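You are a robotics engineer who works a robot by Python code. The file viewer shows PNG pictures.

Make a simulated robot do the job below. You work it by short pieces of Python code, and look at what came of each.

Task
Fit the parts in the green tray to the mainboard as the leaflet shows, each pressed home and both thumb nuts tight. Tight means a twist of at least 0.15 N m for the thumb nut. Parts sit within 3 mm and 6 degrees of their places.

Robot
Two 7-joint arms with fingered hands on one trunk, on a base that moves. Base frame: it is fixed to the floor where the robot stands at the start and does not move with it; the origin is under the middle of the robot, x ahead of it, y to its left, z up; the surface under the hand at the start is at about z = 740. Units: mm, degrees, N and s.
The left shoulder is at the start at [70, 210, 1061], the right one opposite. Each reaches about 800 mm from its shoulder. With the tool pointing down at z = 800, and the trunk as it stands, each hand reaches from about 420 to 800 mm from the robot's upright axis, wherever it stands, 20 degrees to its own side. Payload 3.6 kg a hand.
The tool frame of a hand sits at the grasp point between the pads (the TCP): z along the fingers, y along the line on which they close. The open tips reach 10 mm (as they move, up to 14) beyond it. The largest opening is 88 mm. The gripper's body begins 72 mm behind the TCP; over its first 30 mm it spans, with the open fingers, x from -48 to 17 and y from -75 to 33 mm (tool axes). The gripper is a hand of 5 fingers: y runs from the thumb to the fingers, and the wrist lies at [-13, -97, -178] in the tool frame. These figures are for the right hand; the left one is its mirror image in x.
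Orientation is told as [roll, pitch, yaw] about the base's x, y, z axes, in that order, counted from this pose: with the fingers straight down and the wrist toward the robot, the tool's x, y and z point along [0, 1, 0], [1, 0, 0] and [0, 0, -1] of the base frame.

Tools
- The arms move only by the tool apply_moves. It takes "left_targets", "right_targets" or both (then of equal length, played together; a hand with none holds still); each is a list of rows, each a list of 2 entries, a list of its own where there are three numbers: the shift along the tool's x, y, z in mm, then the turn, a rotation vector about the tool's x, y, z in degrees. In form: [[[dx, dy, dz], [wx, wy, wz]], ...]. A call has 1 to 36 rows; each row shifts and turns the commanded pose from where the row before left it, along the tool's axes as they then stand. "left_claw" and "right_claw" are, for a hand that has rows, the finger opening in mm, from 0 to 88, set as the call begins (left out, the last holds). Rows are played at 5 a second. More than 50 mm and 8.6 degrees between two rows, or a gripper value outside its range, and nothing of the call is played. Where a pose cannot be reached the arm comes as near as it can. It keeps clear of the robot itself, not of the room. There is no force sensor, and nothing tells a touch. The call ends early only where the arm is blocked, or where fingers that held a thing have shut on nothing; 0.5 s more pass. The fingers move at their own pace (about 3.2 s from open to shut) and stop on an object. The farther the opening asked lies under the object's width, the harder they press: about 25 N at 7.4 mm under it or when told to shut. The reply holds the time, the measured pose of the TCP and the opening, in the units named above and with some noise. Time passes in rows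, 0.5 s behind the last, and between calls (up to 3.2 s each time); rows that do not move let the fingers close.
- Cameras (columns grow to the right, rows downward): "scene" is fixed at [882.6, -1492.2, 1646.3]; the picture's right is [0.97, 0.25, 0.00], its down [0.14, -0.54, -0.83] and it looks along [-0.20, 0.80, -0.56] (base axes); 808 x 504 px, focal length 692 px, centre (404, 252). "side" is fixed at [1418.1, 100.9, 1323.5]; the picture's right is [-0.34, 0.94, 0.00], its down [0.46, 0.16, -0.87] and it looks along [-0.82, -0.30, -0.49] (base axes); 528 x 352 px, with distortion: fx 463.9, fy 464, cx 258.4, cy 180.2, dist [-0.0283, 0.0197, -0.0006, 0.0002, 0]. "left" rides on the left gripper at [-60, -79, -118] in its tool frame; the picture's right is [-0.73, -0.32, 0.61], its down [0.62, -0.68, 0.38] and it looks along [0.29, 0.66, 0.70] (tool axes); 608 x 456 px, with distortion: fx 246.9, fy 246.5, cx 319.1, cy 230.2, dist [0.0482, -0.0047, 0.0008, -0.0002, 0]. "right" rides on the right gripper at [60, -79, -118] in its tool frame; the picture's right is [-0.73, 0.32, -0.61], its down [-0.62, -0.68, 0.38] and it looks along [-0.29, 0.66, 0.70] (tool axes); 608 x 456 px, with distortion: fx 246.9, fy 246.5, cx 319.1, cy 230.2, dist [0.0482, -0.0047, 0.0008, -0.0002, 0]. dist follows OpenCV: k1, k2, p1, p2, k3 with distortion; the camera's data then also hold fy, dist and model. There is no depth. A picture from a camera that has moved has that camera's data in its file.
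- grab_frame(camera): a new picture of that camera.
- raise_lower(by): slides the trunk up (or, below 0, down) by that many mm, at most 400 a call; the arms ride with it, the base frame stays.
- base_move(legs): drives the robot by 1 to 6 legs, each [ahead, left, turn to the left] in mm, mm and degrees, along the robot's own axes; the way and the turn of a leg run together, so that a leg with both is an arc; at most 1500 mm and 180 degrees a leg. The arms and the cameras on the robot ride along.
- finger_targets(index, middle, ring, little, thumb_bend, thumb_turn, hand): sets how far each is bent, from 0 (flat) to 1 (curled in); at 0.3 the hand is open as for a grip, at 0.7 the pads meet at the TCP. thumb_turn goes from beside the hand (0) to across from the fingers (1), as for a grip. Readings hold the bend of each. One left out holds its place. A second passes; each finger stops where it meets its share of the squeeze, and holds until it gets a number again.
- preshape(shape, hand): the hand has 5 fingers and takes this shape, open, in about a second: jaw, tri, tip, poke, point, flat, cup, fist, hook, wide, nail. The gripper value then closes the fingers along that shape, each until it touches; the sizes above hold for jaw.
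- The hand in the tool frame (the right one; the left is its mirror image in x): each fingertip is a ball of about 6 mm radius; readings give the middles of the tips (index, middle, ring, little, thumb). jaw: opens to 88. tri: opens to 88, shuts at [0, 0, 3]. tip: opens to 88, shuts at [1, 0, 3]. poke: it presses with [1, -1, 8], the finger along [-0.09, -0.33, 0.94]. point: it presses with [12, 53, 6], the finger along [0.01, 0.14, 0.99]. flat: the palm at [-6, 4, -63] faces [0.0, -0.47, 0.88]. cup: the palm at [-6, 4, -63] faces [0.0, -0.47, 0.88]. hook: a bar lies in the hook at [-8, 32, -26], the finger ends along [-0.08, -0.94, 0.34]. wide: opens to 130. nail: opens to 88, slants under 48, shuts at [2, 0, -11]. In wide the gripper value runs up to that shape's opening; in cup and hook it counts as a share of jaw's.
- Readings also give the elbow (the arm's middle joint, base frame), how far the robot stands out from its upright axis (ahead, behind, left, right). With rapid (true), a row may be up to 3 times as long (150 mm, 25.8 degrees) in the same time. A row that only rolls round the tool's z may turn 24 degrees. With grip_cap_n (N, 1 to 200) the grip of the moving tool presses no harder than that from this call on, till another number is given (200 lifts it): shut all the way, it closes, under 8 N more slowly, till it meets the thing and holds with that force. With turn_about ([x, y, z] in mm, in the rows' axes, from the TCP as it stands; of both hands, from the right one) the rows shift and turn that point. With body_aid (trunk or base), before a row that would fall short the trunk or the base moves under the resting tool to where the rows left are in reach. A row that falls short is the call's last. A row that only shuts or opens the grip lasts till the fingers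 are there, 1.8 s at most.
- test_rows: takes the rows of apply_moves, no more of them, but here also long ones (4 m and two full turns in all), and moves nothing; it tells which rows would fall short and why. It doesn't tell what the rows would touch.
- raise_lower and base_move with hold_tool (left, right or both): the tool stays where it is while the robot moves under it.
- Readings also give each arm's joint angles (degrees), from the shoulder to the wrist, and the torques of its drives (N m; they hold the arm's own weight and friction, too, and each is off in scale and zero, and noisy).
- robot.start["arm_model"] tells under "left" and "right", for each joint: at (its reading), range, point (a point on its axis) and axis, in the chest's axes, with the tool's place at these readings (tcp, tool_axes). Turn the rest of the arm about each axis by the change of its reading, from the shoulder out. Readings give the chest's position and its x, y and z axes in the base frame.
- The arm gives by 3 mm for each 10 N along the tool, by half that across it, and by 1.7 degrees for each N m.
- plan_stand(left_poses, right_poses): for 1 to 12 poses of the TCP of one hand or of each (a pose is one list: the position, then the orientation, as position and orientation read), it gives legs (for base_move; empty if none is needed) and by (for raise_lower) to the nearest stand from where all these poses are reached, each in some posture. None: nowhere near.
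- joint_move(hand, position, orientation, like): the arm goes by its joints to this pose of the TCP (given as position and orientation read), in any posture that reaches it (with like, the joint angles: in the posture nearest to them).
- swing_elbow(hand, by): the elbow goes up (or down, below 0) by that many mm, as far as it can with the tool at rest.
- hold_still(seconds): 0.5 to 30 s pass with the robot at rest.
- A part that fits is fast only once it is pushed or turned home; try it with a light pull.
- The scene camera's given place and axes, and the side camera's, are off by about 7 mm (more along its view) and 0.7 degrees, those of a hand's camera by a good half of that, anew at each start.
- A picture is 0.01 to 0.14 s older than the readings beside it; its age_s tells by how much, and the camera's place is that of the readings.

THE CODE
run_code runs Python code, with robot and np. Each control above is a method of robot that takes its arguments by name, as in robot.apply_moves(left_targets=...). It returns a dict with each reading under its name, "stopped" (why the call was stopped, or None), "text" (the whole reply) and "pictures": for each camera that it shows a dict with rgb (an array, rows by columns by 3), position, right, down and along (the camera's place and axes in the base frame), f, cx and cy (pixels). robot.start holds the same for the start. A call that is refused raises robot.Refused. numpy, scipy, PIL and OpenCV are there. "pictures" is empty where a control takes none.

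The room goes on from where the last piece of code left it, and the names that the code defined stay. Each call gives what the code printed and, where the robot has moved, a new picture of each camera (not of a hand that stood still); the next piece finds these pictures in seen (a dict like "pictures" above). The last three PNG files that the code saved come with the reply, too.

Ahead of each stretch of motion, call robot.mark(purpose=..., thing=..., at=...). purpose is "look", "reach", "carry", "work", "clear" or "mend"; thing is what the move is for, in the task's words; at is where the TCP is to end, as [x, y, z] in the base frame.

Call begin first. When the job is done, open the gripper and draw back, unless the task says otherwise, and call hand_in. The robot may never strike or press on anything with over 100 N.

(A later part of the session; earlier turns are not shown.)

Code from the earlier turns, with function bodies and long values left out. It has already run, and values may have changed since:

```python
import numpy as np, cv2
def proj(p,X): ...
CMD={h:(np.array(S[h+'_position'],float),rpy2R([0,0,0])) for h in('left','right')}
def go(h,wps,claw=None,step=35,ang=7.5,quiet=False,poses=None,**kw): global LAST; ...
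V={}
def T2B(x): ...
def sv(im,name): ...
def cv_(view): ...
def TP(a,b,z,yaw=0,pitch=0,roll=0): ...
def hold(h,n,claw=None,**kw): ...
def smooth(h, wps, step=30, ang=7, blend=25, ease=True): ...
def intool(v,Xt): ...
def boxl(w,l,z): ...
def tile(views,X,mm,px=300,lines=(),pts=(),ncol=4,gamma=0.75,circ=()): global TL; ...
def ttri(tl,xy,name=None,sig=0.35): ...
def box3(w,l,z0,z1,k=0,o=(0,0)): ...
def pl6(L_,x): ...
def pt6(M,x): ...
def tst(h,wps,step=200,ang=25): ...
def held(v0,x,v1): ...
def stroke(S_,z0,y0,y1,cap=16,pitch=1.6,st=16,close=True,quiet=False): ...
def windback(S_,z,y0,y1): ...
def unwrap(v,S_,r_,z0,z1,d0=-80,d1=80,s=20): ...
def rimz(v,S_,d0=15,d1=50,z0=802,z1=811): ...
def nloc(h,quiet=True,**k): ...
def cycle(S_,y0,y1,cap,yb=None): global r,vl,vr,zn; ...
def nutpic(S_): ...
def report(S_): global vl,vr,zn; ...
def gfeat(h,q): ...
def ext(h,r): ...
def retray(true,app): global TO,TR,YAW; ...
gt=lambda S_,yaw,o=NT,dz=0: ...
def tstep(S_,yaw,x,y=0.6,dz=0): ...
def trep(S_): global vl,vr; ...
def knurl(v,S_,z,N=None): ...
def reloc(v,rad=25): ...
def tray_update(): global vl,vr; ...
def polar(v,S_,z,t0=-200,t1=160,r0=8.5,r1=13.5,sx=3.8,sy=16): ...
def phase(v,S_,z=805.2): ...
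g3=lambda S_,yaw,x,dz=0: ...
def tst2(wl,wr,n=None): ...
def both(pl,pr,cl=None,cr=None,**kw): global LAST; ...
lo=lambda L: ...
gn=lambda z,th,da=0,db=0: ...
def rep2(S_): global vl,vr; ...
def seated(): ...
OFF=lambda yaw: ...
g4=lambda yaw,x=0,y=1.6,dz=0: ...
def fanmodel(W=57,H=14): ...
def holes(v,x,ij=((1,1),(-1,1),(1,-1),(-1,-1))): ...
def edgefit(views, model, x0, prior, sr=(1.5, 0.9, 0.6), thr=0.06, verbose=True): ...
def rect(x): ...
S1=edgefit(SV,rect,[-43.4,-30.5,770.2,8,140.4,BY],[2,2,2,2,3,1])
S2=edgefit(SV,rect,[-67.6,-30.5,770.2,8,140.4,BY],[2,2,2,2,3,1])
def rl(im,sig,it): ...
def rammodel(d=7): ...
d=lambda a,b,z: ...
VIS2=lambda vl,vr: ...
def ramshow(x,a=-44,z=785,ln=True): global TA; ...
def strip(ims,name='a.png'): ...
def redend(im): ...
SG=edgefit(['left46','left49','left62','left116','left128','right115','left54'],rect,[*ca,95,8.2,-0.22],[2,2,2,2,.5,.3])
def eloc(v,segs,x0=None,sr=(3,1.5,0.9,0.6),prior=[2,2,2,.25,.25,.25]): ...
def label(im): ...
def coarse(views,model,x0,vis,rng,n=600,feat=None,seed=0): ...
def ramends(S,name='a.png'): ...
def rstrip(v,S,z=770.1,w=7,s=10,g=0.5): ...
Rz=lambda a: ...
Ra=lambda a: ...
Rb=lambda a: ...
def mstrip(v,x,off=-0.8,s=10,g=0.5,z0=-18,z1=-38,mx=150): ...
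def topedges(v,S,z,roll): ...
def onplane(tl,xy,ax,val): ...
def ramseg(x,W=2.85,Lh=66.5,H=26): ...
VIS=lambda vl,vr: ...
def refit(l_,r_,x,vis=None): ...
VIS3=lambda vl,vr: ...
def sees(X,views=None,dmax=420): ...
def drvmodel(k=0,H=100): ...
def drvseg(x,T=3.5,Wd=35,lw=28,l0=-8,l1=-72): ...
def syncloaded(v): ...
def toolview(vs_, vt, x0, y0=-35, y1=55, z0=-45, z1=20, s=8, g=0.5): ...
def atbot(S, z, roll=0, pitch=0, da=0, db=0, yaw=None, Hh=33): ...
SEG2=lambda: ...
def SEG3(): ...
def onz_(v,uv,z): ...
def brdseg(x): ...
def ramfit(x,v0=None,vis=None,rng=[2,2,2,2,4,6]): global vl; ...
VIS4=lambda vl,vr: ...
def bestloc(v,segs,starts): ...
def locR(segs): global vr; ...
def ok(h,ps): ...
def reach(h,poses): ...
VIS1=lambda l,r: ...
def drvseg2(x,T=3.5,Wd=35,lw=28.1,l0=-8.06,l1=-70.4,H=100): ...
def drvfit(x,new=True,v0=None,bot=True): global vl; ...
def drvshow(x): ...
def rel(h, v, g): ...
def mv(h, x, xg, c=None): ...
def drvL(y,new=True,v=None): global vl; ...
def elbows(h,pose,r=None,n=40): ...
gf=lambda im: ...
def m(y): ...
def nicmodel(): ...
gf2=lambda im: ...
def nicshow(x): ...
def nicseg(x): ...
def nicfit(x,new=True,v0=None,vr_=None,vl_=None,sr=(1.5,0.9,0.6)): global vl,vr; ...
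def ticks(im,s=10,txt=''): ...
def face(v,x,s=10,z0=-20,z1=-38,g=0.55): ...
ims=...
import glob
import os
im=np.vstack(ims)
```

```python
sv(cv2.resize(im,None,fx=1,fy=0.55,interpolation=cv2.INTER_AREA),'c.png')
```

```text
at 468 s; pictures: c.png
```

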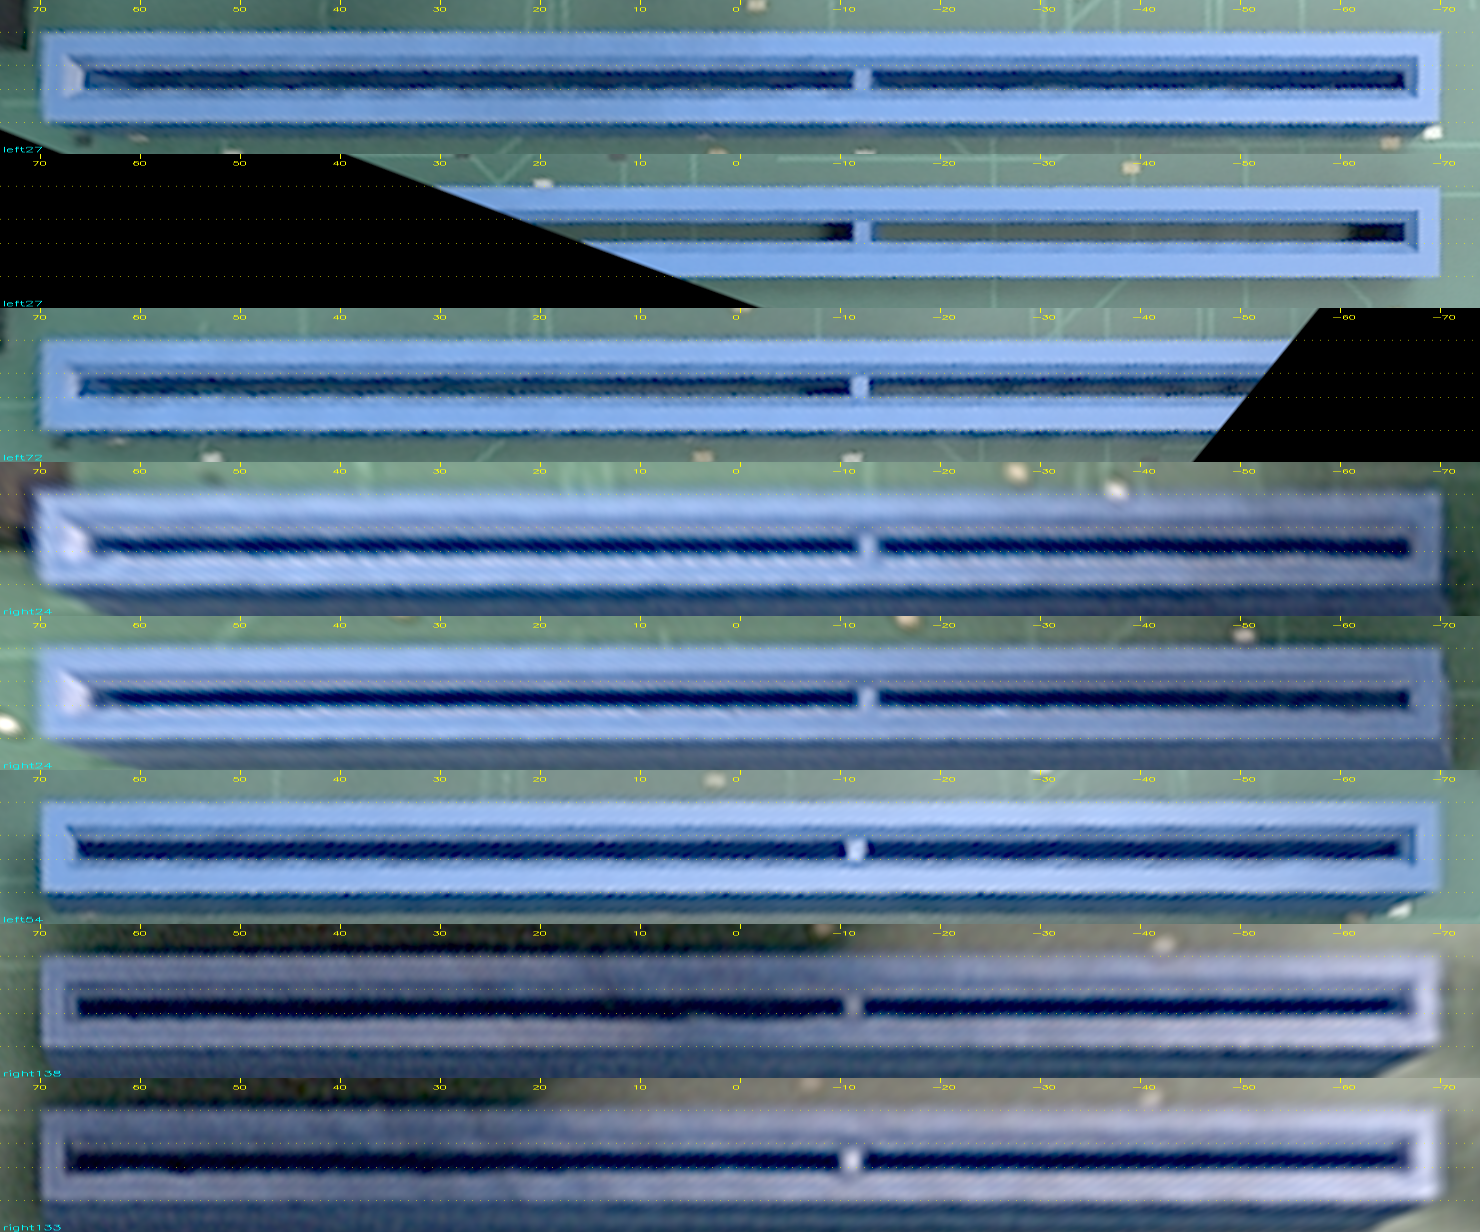

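```python
print(sees([20,128,800],dmax=330))
sv(tile(['right156','right158','right177','left190','left54','right121'],[20,128,788],85,px=640,ncol=3,gamma=0.6),'a.png')
```

```text
[('left68', 119, [17, 122, 920]), ('left60', 126, [53, 112, 921]), ('left47', 127, [77, 113, 913]), ('right106', 167, [-64, 46, 920]), ('left116', 184, [-55, 152, 967]), ('right109', 191, [-64, 45, 951]), ('right118', 191, [-118, 54, 911]), ('left76', 197, [-71, 1, 920]), ('right133', 208, [-136, 36, 902]), ('left57', 217, [-81, -24, 920]), ('left90', 219, [-86, 4, 947]), ('right150', 225, [-166, 43, 897]), ('left26', 228, [-69, -61, 893]), ('left70', 228, [-57, -50, 920]), ('right158', 229, [-129, 3, 923]), ('left48', 240, [32, -79, 922]), ('left24', 255, [-70, -92, 894]), ('left40', 269, [-70, -89, 932]), ('left112', 303, [-72, -135, 919]), ('left110', 316, [-57, -156, 918]), ('left107', 329, [-29, -175, 919])]
at 468 s; pictures: a.png
```

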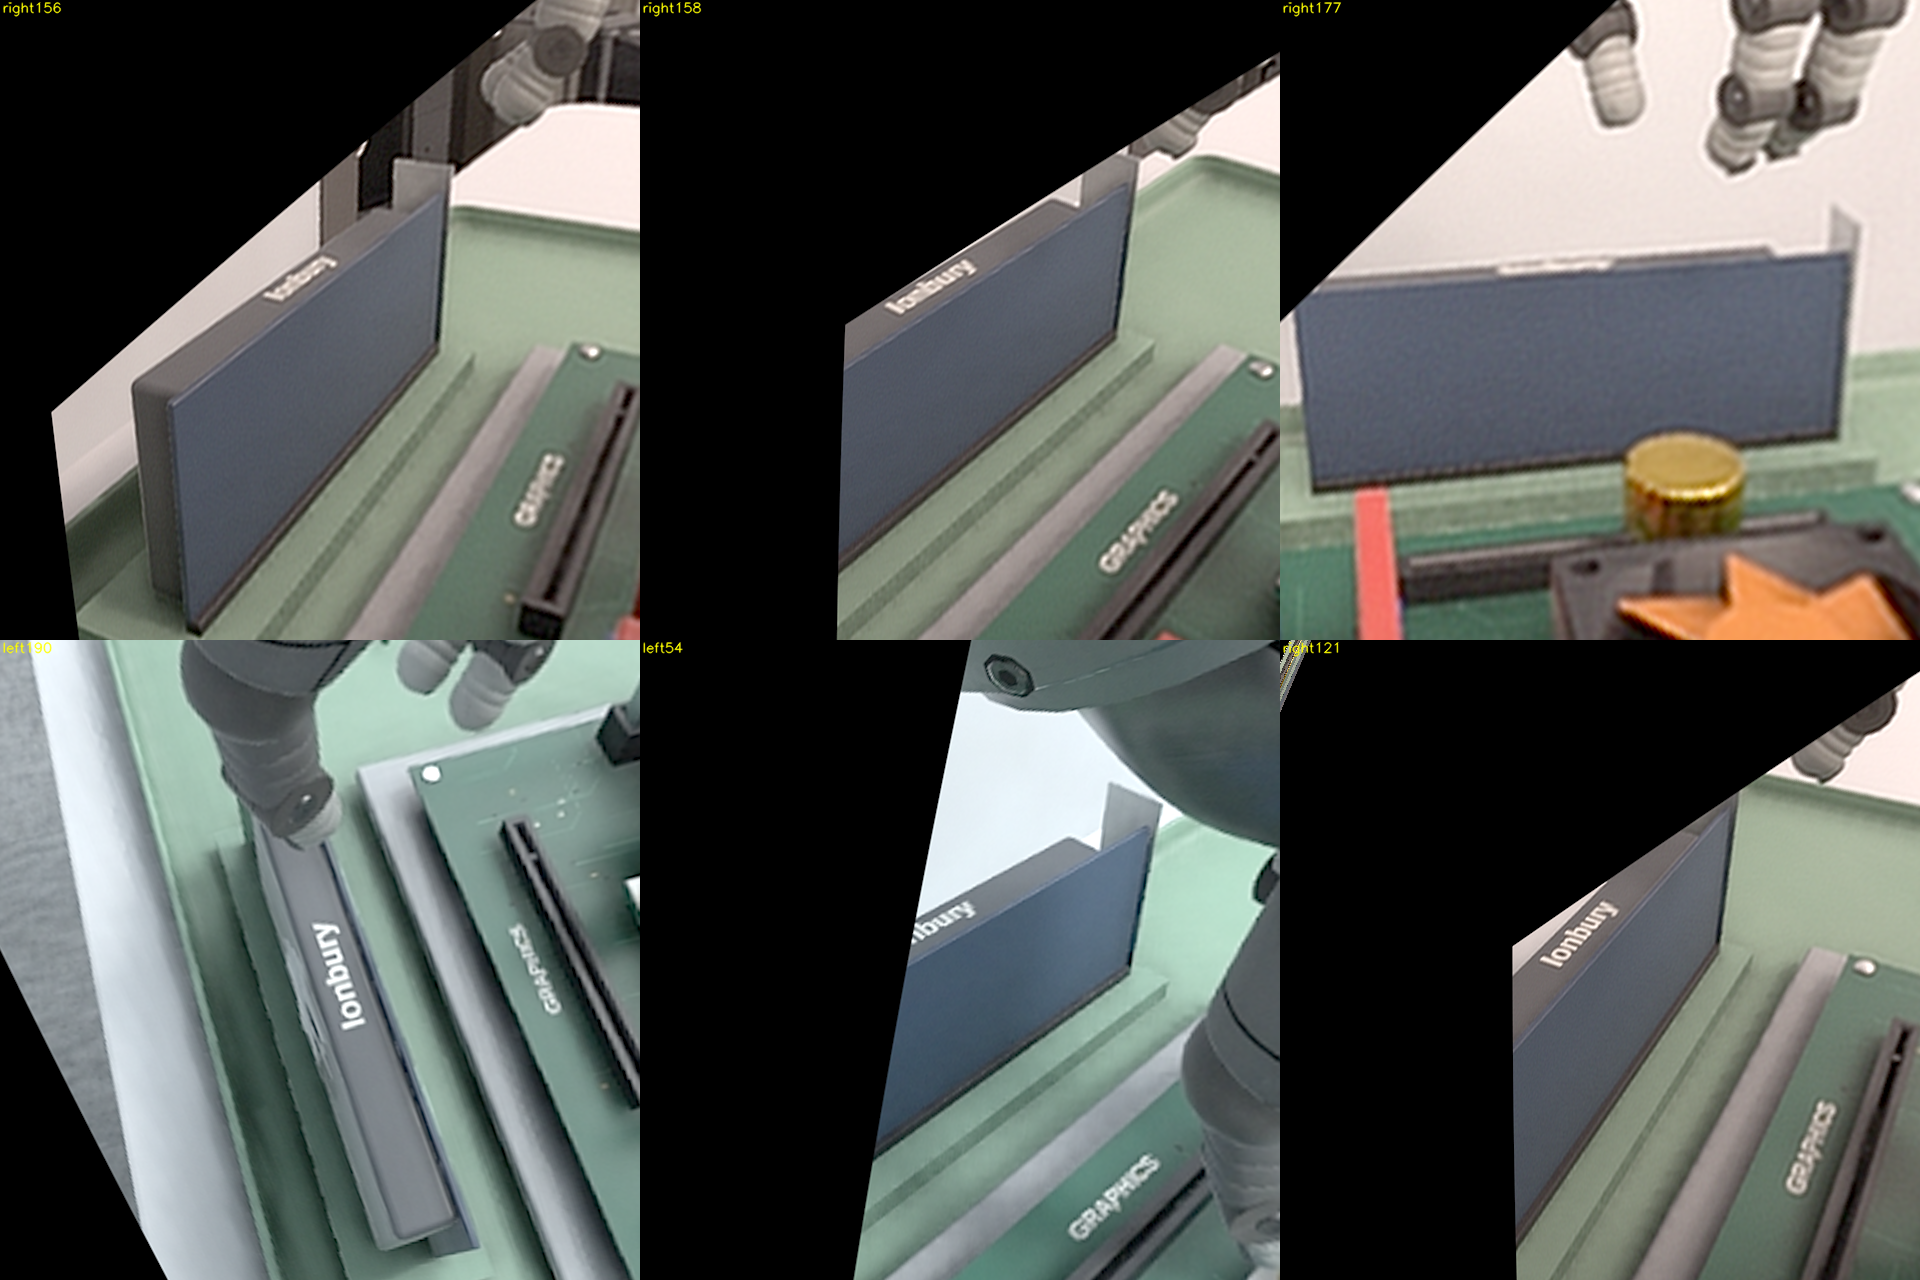

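```python
T1=TL
ttri(T1,[(171,406),(478,1248)]) # pcb near top
ttri(T1,[(196,635),(1314,493)]) # strip near bottom
ttri(T1,[(442,195),(1127,184),(1847,253),(1149,826),(1731,812)]) # pcb far top
ttri(T1,[(440,350),(1118,337),(1838,437),(1133,971),(1722,951)]) # strip far bottom
ttri(T1,[(393,159),(1832,204),(1108,783)]) # bracket top left
ttri(T1,[(454,167),(1141,160),(1860,222),(1163,805)]) # bracket top right
ttri(T1,[(133,384),(397,1240)]) # shroud near top left
ttri(T1,[(358,210),(1050,198),(1766,246),(1071,838)]) # shroud far top left
im=tile(['left190','right156','right152','right147'],[-50,126,785],40,px=700,ncol=2,gamma=0.55);T2=TL;sv(im,'a.png')
```

```text
None [-58.32 118.81 805.96] [[-0.2, -0.1], [-0.1, -0.1]]
None [-57.74 117.64 750.39] [[0.0, -0.1], [-0.1, 0.0]]
None [ 84.27 117.81 806.18] [[0.6, -0.1], [0.1, 1.1], [0.3, -0.1], [1.4, 0.4], [-0.7, -2.2]]
None [ 85.27 115.28 752.35] [[0.9, -0.1], [0.1, -0.1], [0.3, 0.2], [1.1, 0.8], [-0.6, -0.6]]
None [ 86.13 135.29 813.91] [[0.2, 1.2], [0.3, -0.2], [-0.5, 0.6]]
None [ 85.71 115.3  814.76] [[0.2, -0.1], [-0.0, -0.1], [-0.3, 0.2], [-0.4, 0.1]]
None [-51.58 133.44 803.27] [[-1.8, -0.7], [-1.2, -0.9]]
None [ 69.23 136.39 802.15] [[3.9, 3.8], [-2.6, -1.7], [0.5, 0.7], [-1.4, 4.1]]
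at 468 s; pictures: a.png
```

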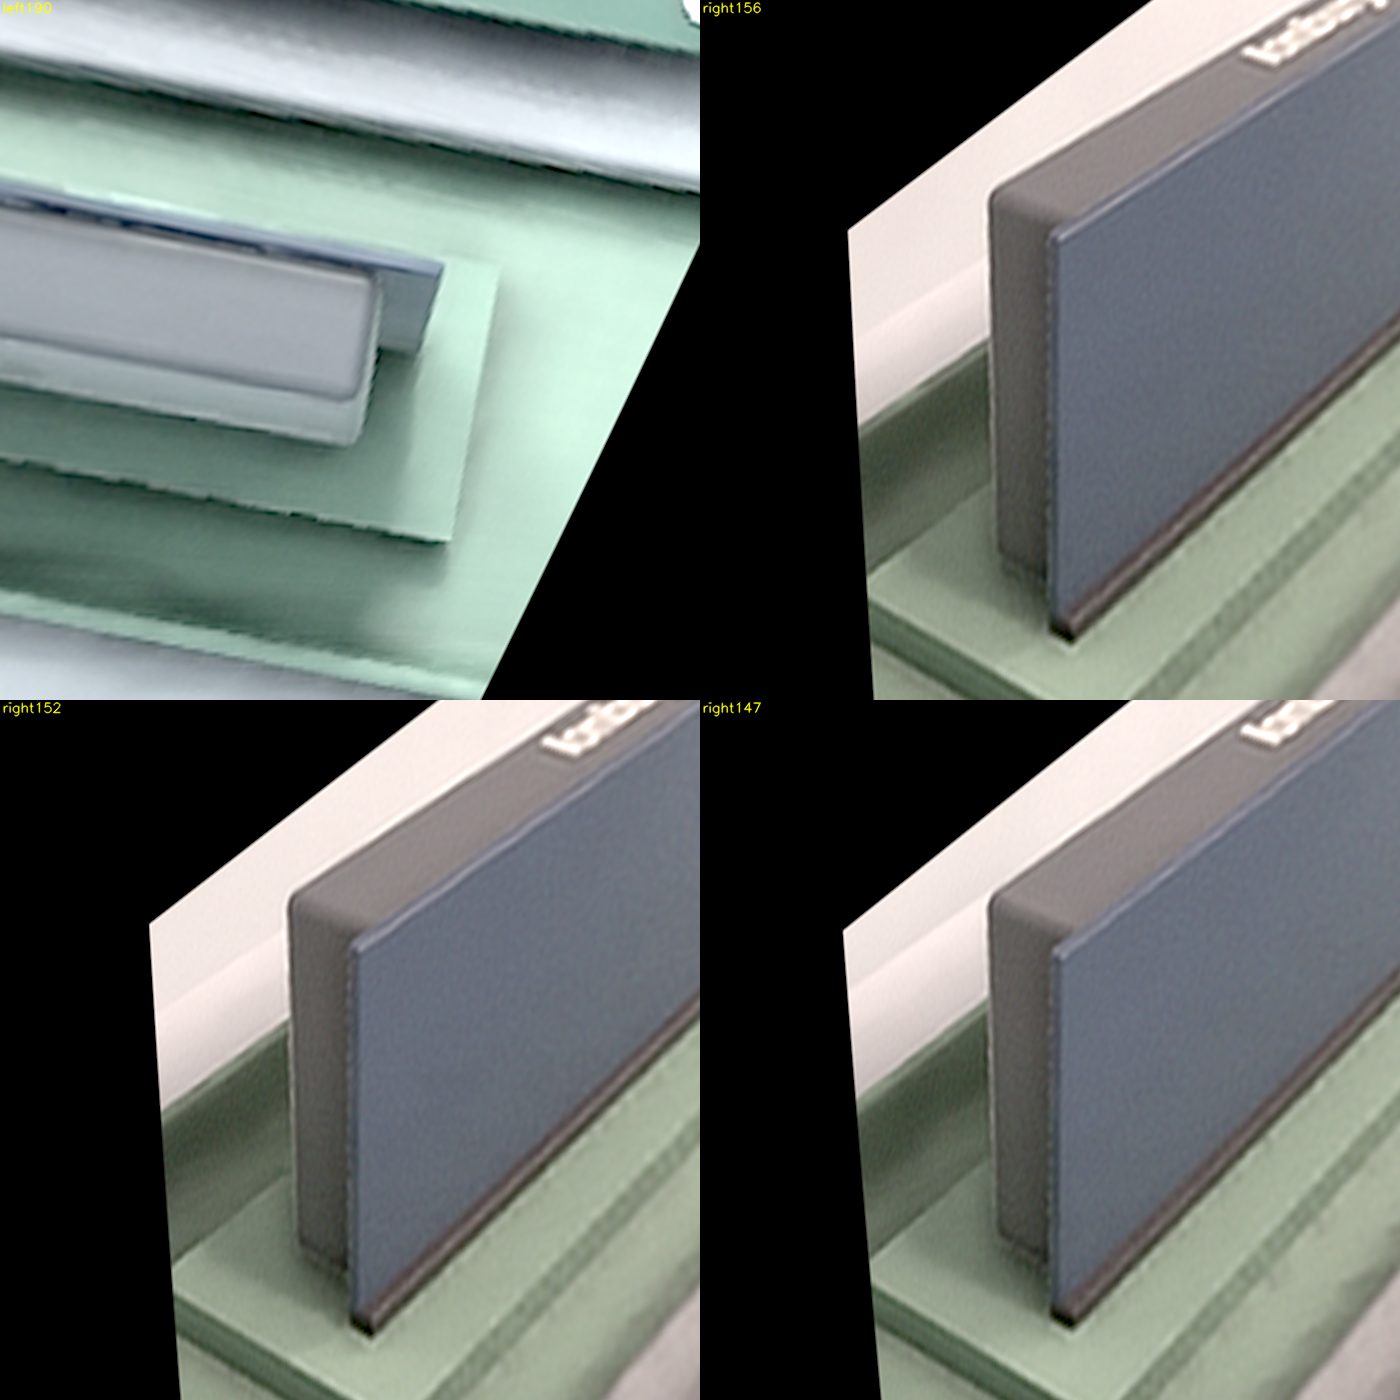

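```python
p,R=CMD['right']
gR=(p+d(-14,-10,36),R)
robot.mark(purpose='clear',thing='network card',at=list(map(float,gR[0])))
ps=[(p+d(0,-0.5,-1),R),(p+d(0,-1.2,1),R),(p+d(0,-1.5,9),R),(p+d(-2,-2.5,20),R),(p+d(-9,-7,31),R),gR]
ok('right',ps)
r=go('right',None,poses=ps,claw=20,grip_cap_n=8)
gG=TP(13.8,126.0,822,-90.3,-3,0)
tst('left',[gG,TP(13.8,126,797,-90.3,-3,0),TP(13.8,126,835,-90.3,-3,0),TP(9,58.5,835,-90.3,-3,0),TP(9,58.5,800,-90.3,-3,0),TP(9,58.5,800,-105,-9,4),TP(9,58.5,800,-75,4,-4)],step=40,ang=10)
robot.mark(purpose='reach',thing='graphics card',at=list(map(float,T2B([13.8,126,797]))))
ps=smooth('left',[TP(16,124.5,832,-89,-3,0),gG],step=30,ang=7.5,blend=10)
ok('left',ps)
r=go('left',None,poses=ps,claw=30,grip_cap_n=10)
vr=nloc('right');vl=nloc('left')
def gfxmodel(): return box3(143.4,1.6,-55,0,0)+box3(1,20,-55,8.5,0,o=(72.2,7))+box3(143.4,2.6,-56,-54,1,o=(0,-2.1))+box3(120,14,-50,-2,2,o=(-5.5,8))+box3(89.2,1.6,-62,-56,3)
XG0=np.array([13.4,118.6,806,0,0,-0.3])
sv(tile([vr,vl],[13,122,790],85,px=900,ncol=2,lines=pl6(gfxmodel(),XG0),gamma=0.6),'a.png')
```

```text
t 470.0 stopped None
right pos [558.3, -94.2, 848.2] ori [-1.7, -2.9, 50.9] gap 21.2 | cmd [556.6 -94.5 847.6] [-1.6 -3.  50.8]
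   q [95.4, 29.6, -102.8, 106.9, 82.1, -39.7, 11.7] tau [14.02, 1.25, 5.78, 0.34, 0.09, 0.49, -0.07]
   tips [[6.7, 15.4, 2.8], [-6.7, 15.5, 3.3], [-20.9, -6.3, -47.3], [-30.0, -8.4, -53.2], [-0.5, -17.1, 1.5]]
15 rows: every row is in reach
t 471.7 stopped None
left pos [617.8, 152.8, 823.5] ori [0.1, -3.2, -109.0] gap 30.7 | cmd [617.4 151.4 822. ] [   0.    -3.  -108.8]
   q [99.9, 70.5, -113.5, 96.9, 132.5, -62.7, -80.2] tau [10.84, -2.87, 5.71, -0.16, 0.67, 0.15, -0.12]
   tips [[-7.6, 21.7, 3.4], [8.4, 20.7, 2.9], [20.6, -6.4, -46.5], [30.6, -7.0, -52.5], [-0.5, -21.2, 2.3]]
right179 pnp n 14 rms px 0.07 | tool [  35.48 -127.8   848.59] cmd- [-1.24  1.3  -0.97]
left191 pnp n 13 rms px 0.15 | tool [ 12.76 127.41 822.59] cmd- [ 1.04 -1.41 -0.59]
at 472 s; pictures: scene, right, left, side, a.png
```

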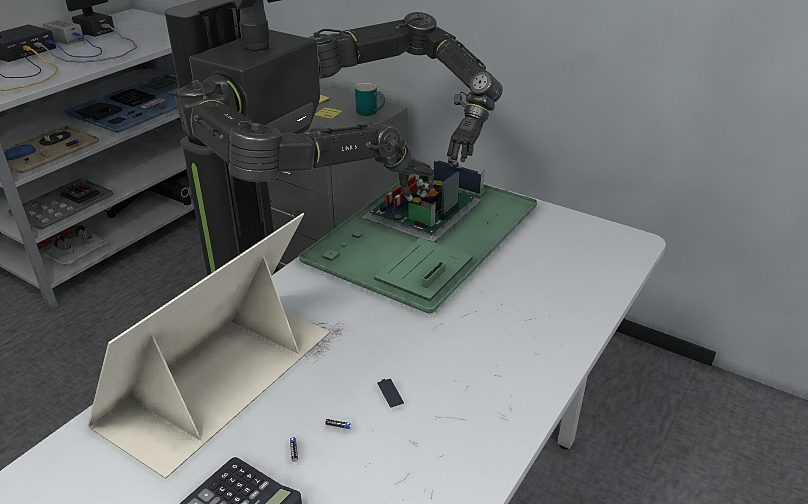

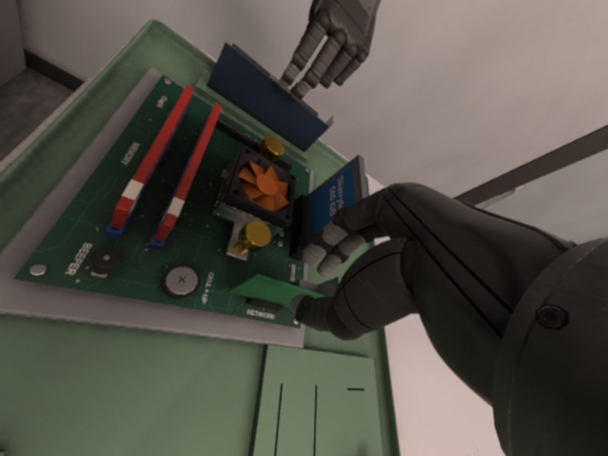

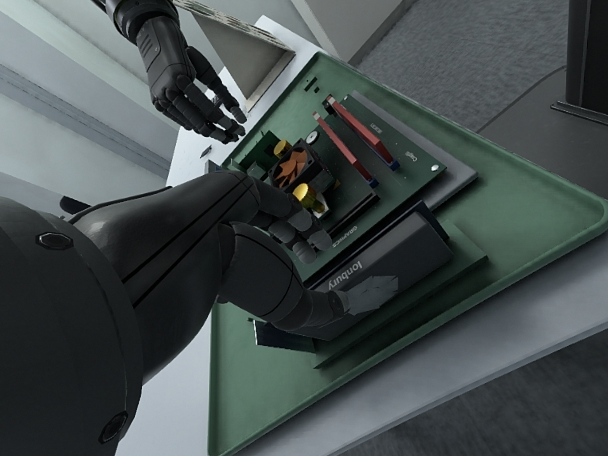

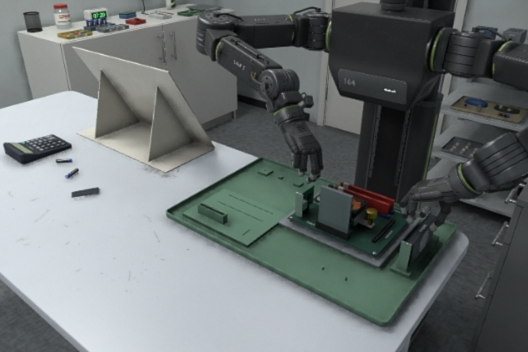

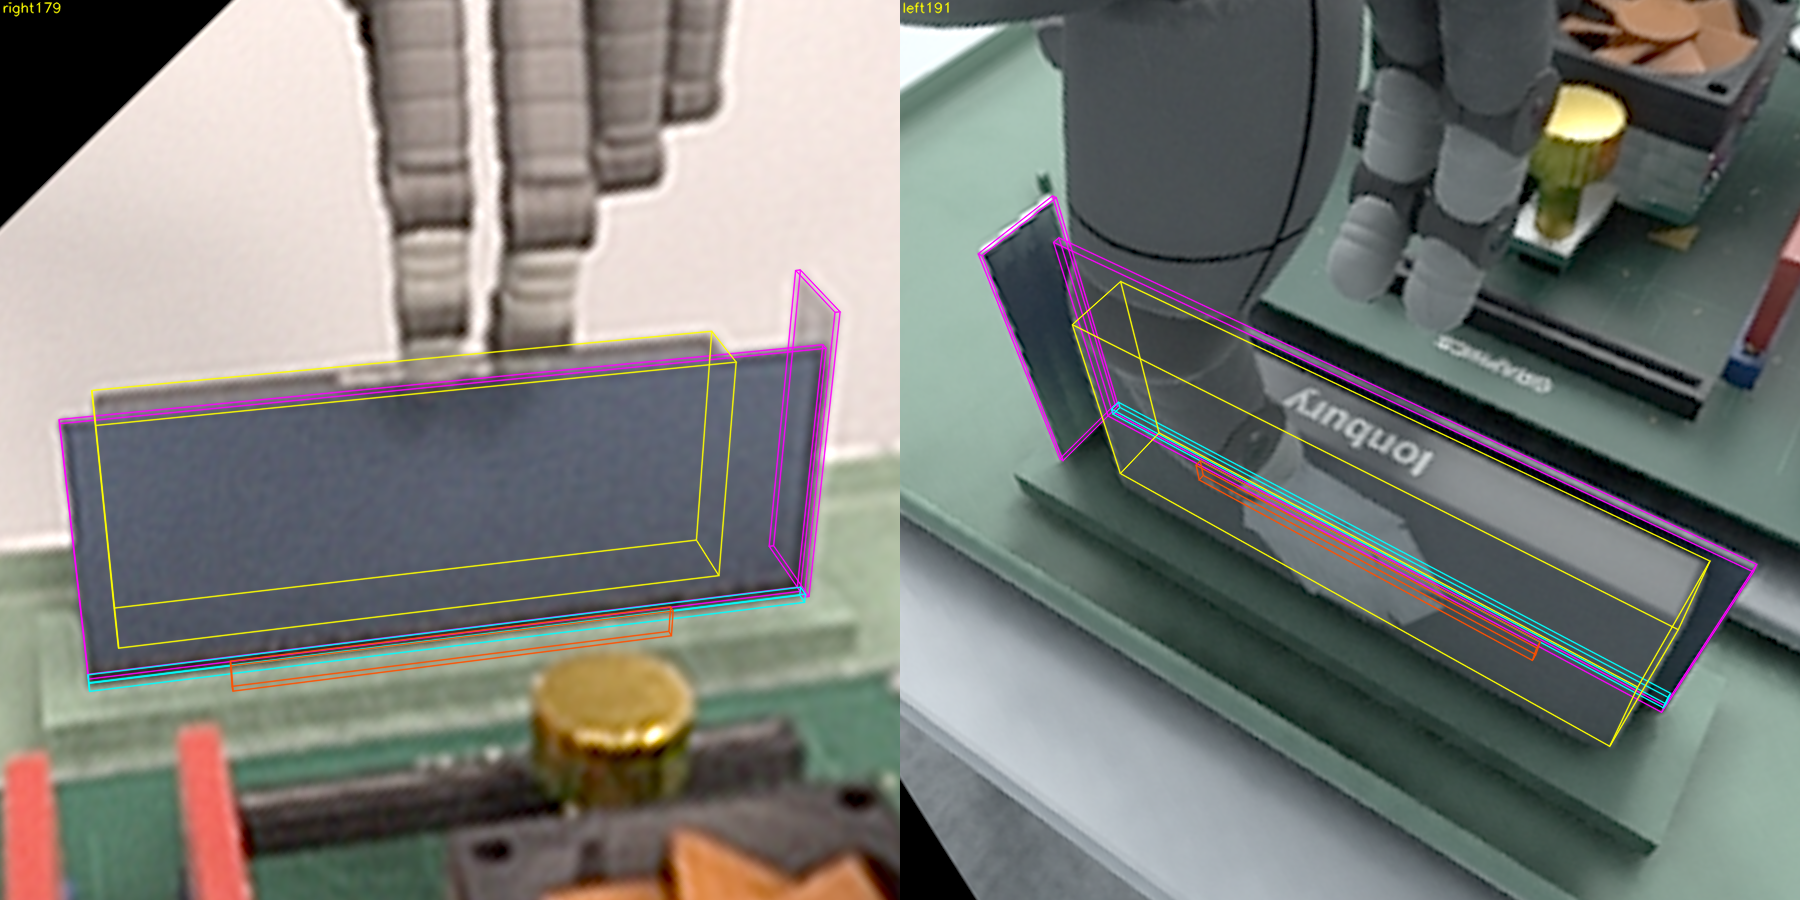

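```python
p,R=CMD['left']
r=go('left',None,poses=[(p+d(0.3,-1,-6),R),(p+d(0.5,-1.8,-17),R),(p+d(0.5,-1.8,-25),R)]);print(ext('left',r))
vl=nloc('left')
def gfxseg(x):
    P=x[6:] if len(x)>6 else GP
    an,ab,bl,sl,sb,sn,e=P;t=0.8
    S=[((an,-t,-2),(an,-t,-52)),((an+1,t,0),(-25,t,0)),((an+1,-t,0),(-25,-t,0)),   #0 near edge, 1,2 top edge
       ((sn+3,sl,sb),(-20,sl,sb)),((20,sl,sb),(48,sl,sb)),((sn,sl,-6),(sn,sl,-46)),      #3,4 shroud bottom 5 shroud near edge
       ((ab,bl,7),(ab,bl,-52)),((ab-1,bl-1,8.5),(ab-1,0,8.5)),                             #6,7 bracket
       ((an+e,-t,-2),(an+e,-t,-52)),((ab-e,-3,7),(ab-e,-3,-52)),((58,t,-e),(68,t,-e)),((-64,-t,0),(-25,-t,0)),((30,-t,0),(52,-t,0)), #8..12 from the right
       ((-70,-3.4,-56+e),(-47,-3.4,-56+e)),((47,-3.4,-56+e),(70,-3.4,-56+e))]
    return [tuple(pt6(s,x[:6])) for s in S]
GP=np.array([-71.7,72.7,17,15,-50,-65.5,0.4])
GL=[0,1,2,3,4,6,7];GR=[8,9,11,12,13,14]
y=edgefit2([vl,'left191',vr,'right156'],gfxseg,np.r_[XG0,GP],[0.01,1,1,1,0.3,1,1,1,1,0.3,1,0.01,0.3],vis={vl:GL,'left191':GL,vr:GR,'right156':[0,11,12,13,14]},sr=(1.2,0.8,0.6))
sv(tile([vr,vl],[13,122,790],85,px=900,ncol=2,lines=[(T2B(np.array(s)),0) for s in gfxseg(y)],gamma=0.6),'a.png')
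print(intool(vl,pt6([0,7.1,-12],y[:6])))
```

```text
t 472.9 stopped None
left pos [617.9, 150.9, 797.9] ori [0.2, -3.1, -108.9] gap 30.7 | cmd [617.3 149.6 797. ] [   0.    -3.  -108.8]
   q [96.2, 69.4, -113.5, 95.7, 132.5, -59.9, -82.4] tau [10.89, -2.36, 6.2, -0.05, 0.66, 0.16, -0.14]
   tips [[-7.6, 21.7, 3.4], [8.4, 20.7, 2.9], [20.6, -6.4, -46.5], [30.6, -7.0, -52.5], [-0.5, -21.2, 2.3]]
[ 0.6   3.09  0.33  0.02 -0.    0.05]
left192 pnp n 15 rms px 0.10 | tool [ 13.15 125.87 797.25] cmd- [ 1.15 -1.67 -0.25]
edgefit [ 13.4  118.99 806.13   0.68   0.14   0.16 -71.93  72.57  15.11  14.97
 -49.91 -65.5    0.59] n 245 med px 0.15
  sd [0.01 0.05 0.05 0.1  0.05 0.05 0.05 0.13 0.15 0.26 0.51 0.01 0.08]
[ 0.2  -0.52  3.01]
at 473 s; pictures: scene, left, side, a.png
```

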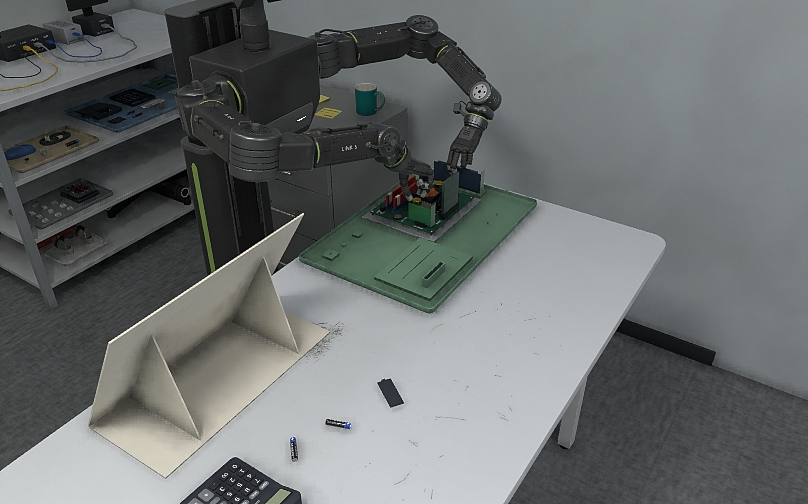

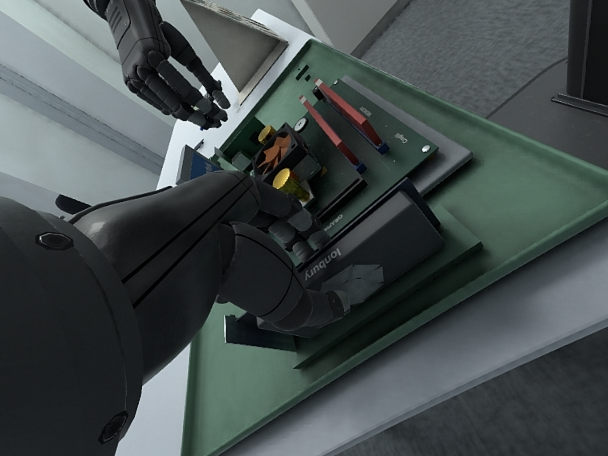

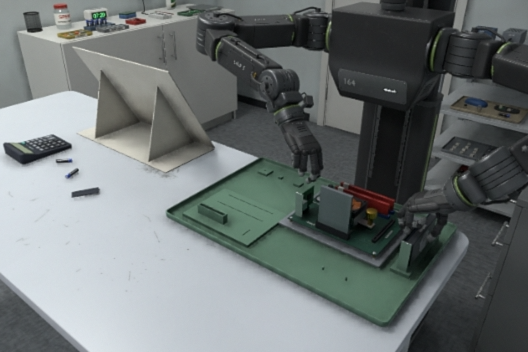

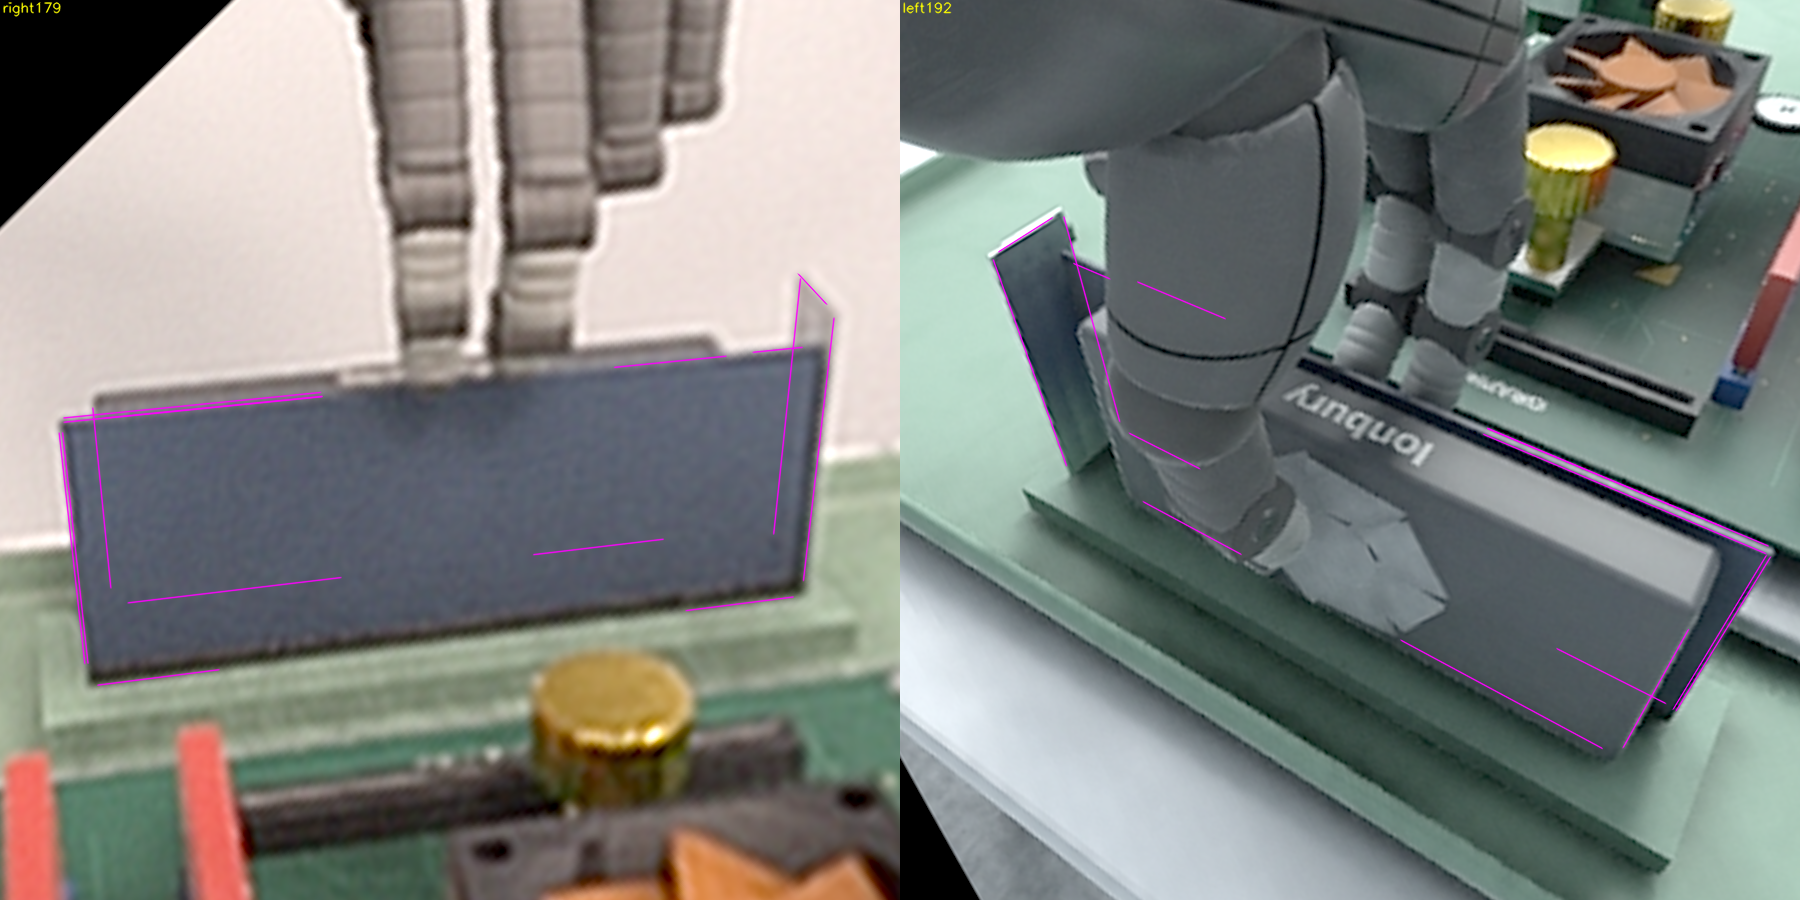

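```python
xg0=y[:6].copy();VG0=vl
r=hold('left',1,claw=0,grip_cap_n=10);print(ext('left',r))
if 9<r['left_finger_gap']<19:
    robot.mark(purpose='carry',thing='graphics card',at=list(map(float,T2B([9,58.5,817]))))
    p,R=CMD['left']
    r=go('left',None,poses=[(p+d(0,0,z),R) for z in (3,7,13,22,31,37)]);print(ext('left',r))
vr=nloc('right');vl=nloc('left')
xg=held(VG0,xg0,vl);print(xg.round(2))
sv(np.vstack([tile([vr,vl],[13,122,800],85,px=700,ncol=2,lines=l,gamma=0.6) for l in ([],pl6(gfxmodel(),xg))]),'a.png')
```

```text
t 475.0 stopped None
left pos [617.9, 150.9, 797.7] ori [0.1, -3.1, -108.9] gap 11.1 | cmd [617.3 149.6 797. ] [   0.    -3.  -108.8]
   q [96.1, 69.4, -113.5, 95.7, 132.5, -59.9, -82.4] tau [11.88, -1.97, 5.9, -0.21, 0.69, 0.18, -0.17]
   tips [[-7.0, 10.8, 3.4], [7.6, 11.6, 3.4], [21.4, -6.7, -51.6], [30.0, -6.9, -56.1], [-0.6, -13.0, 3.2]]
[ 0.53  2.5  -0.19  0.03 -0.    0.08]
t 476.8 stopped None
left pos [617.8, 150.4, 834.4] ori [0.2, -3.1, -108.9] gap 11.0 | cmd [617.3 149.6 834. ] [   0.    -3.  -108.8]
   q [99.7, 70.9, -111.0, 97.4, 131.6, -64.3, -78.2] tau [11.71, -2.97, 6.61, -0.16, 0.95, 0.1, -0.1]
   tips [[-7.0, 10.8, 3.4], [8.3, 10.3, 2.9], [20.6, -4.7, -55.4], [30.9, -4.7, -59.0], [-0.6, -13.0, 3.2]]
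[ 1.34  2.83 -1.59  0.02 -0.01  0.05]
right180 pnp n 16 rms px 0.08 | tool [  35.6  -128.56  848.85] cmd- [-1.35  2.06 -1.23]
left193 pnp n 13 rms px 0.18 | tool [ 13.23 125.81 833.44] cmd- [ 1.07 -1.61  0.56]
[ 13.48 118.93 842.32   0.66   0.15   0.14]
at 477 s; pictures: scene, left, side, a.png
```

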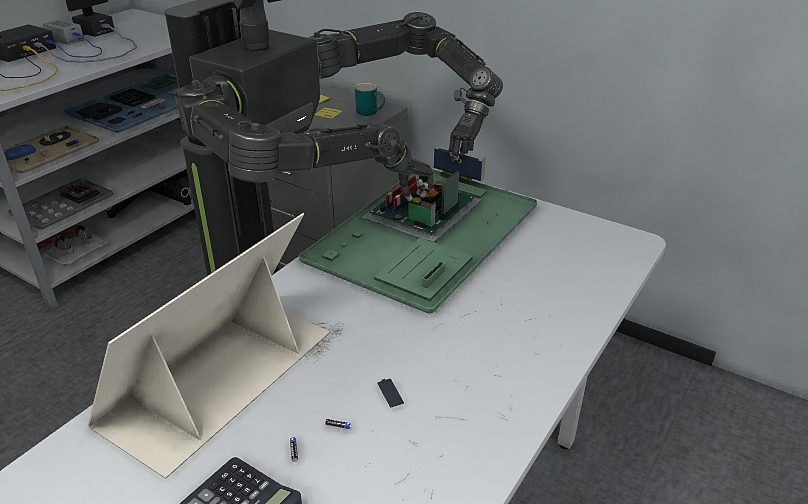

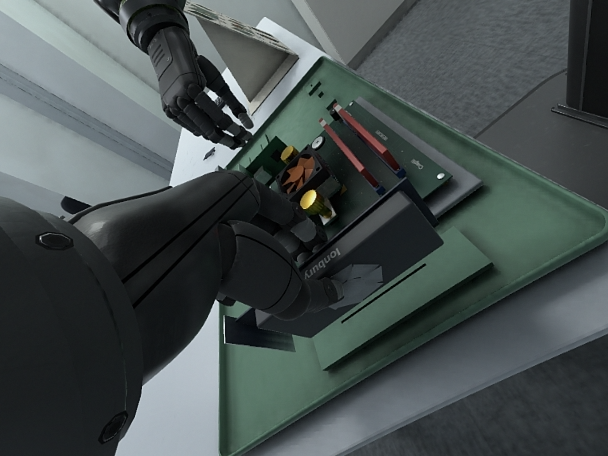

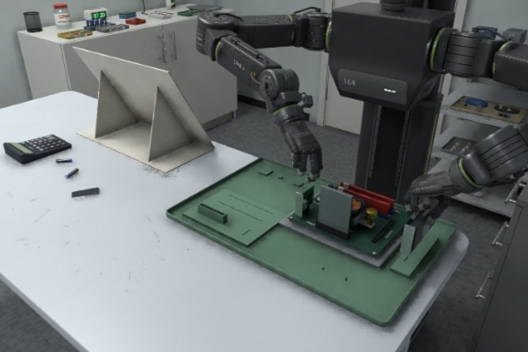

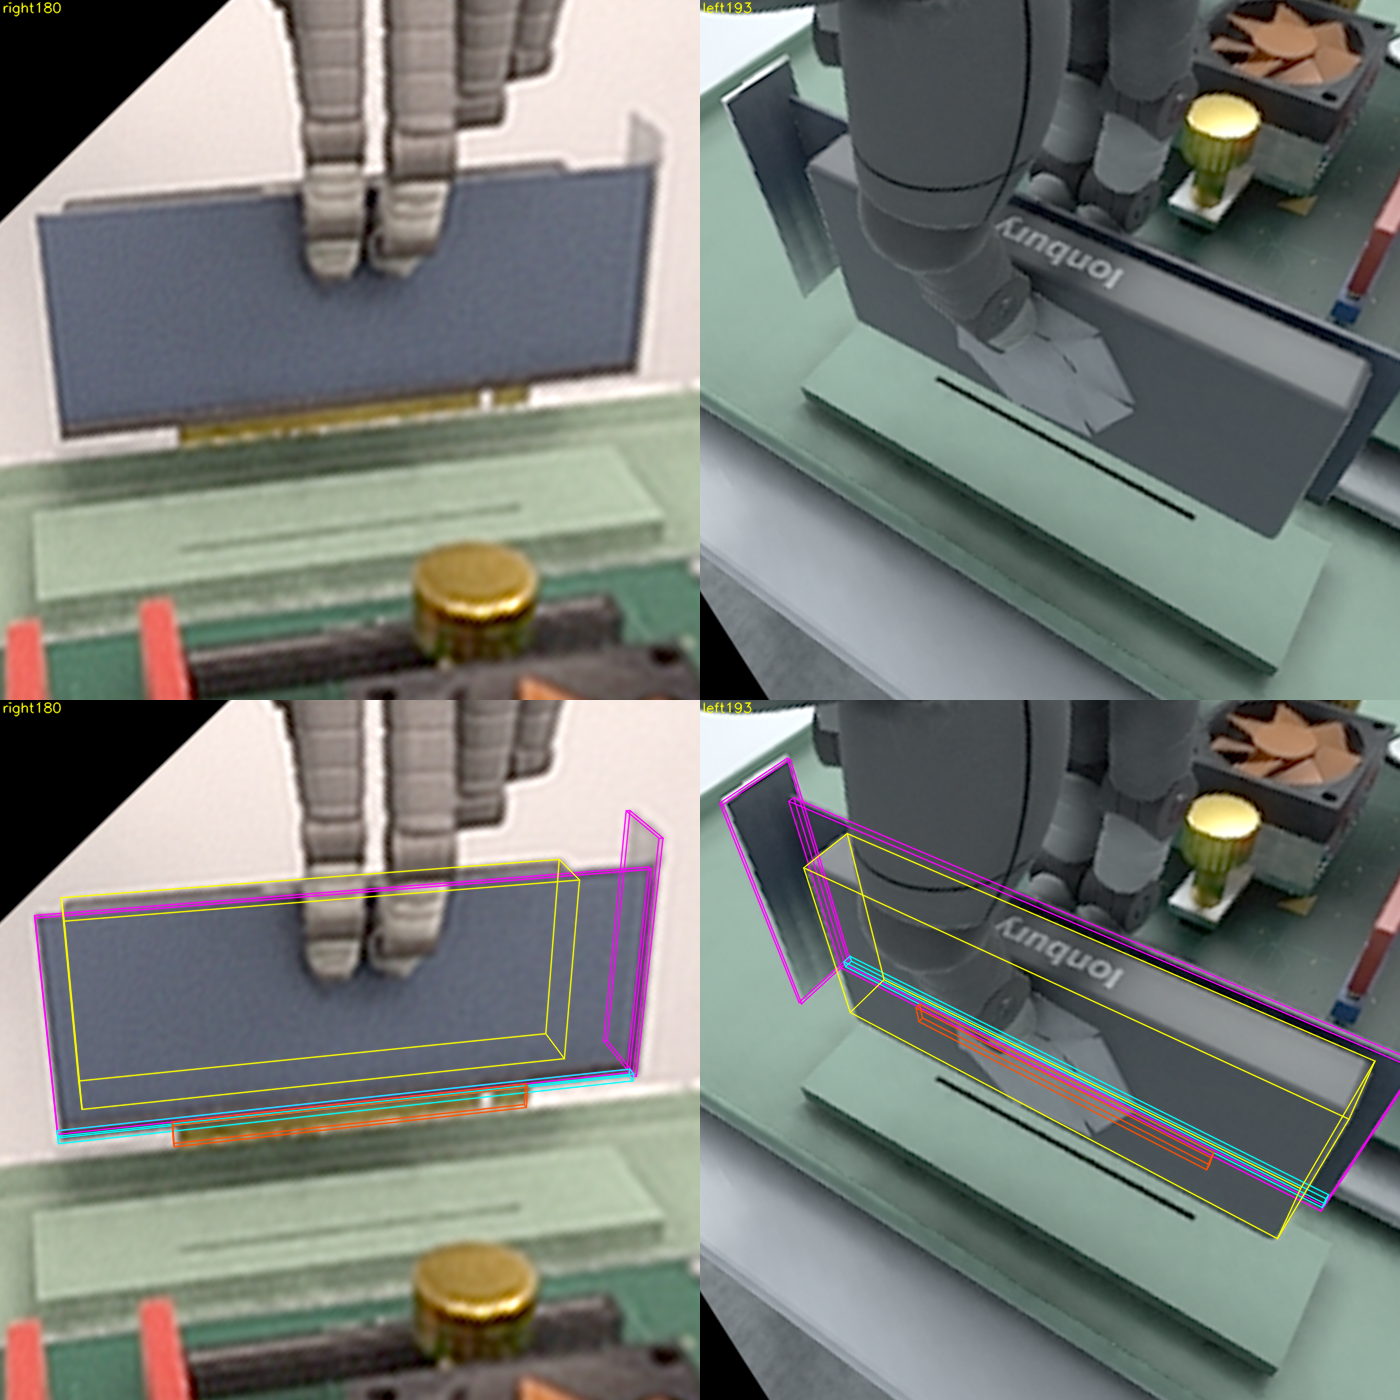

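```python
GP=y[6:].copy()
im=np.hstack([tile([vl],[59,119.5,750],8,px=500,gamma=0.6),tile([vl],[-31,119.5,750],8,px=500,gamma=0.6)]);sv(im,'b.png')
def slitseg(x): 
    P=pt6(boxl(x[3],x[4],0),[x[0],x[1],750,0,0,x[2]]);return [(P[i],P[i+1]) for i in range(4)]
s_=edgefit2([vl],slitseg,np.array([14,119.5,0,90,2.2]),[2,2,1,1,0.5],sr=(1.0,0.8,0.6))
print('model connector at rack level',pt6([[0,0,-56],[44.6,0,-56],[-44.6,0,-56]],xg0).round(2))
GL=[0,1,2,3,4,6,7]
def gfxfit(x,new=True,v0=None,gl=None,gr=None,sr=(1.5,0.9,0.6)):
    global vr,vl
    if new: vr=nloc('right');vl=nloc('left')
    if v0:x=held(v0,x,vl);print('pred',x.round(2),'bottom',pt6([GC,0,-62],x).round(2))
    x=edgefit2([vr,vl],gfxseg,x[:6],[1,1,1,2,2,2],vis={vr:gr or GR,vl:gl or GL},sr=sr)
    print('bottom',pt6([[GC,0,-62],[GC+44.6,0,-62],[GC-44.6,0,-62]],x).round(2).tolist(),'slot',SG[:2])
    return x
GC=s_[0]-pt6([0,0,-56],xg0)[0];print(GC)
xg=gfxfit(xg,new=False)
sv(tile([vr,vl],xg[:3]+[0,3,-28],85,px=900,ncol=2,lines=[(T2B(np.array(s)),0) for s in gfxseg(xg)]+pl6(box3(89.2,1.6,-62,-56,3,o=(GC,0)),xg),gamma=0.6),'a.png')
```

```text
edgefit [ 12.74 119.38  -0.01  89.72   0.  ] n 34 med px 0.03
  sd [0.09 0.04 0.1  0.18 0.09]
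model connector at rack level [[ 13.26 119.65 750.13]
 [ 57.86 119.78 750.02]
 [-31.34 119.53 750.24]]
-0.5237353407393872
edgefit [ 13.71 119.51 842.34   0.94  -0.08  -0.17] n 132 med px 0.17
  sd [0.07 0.06 0.05 0.11 0.06 0.06]
bottom [[13.27, 120.53, 780.35], [57.87, 120.4, 780.41], [-31.33, 120.67, 780.29]] slot [ 8.94 51.43]
at 477 s; pictures: b.png, a.png
```

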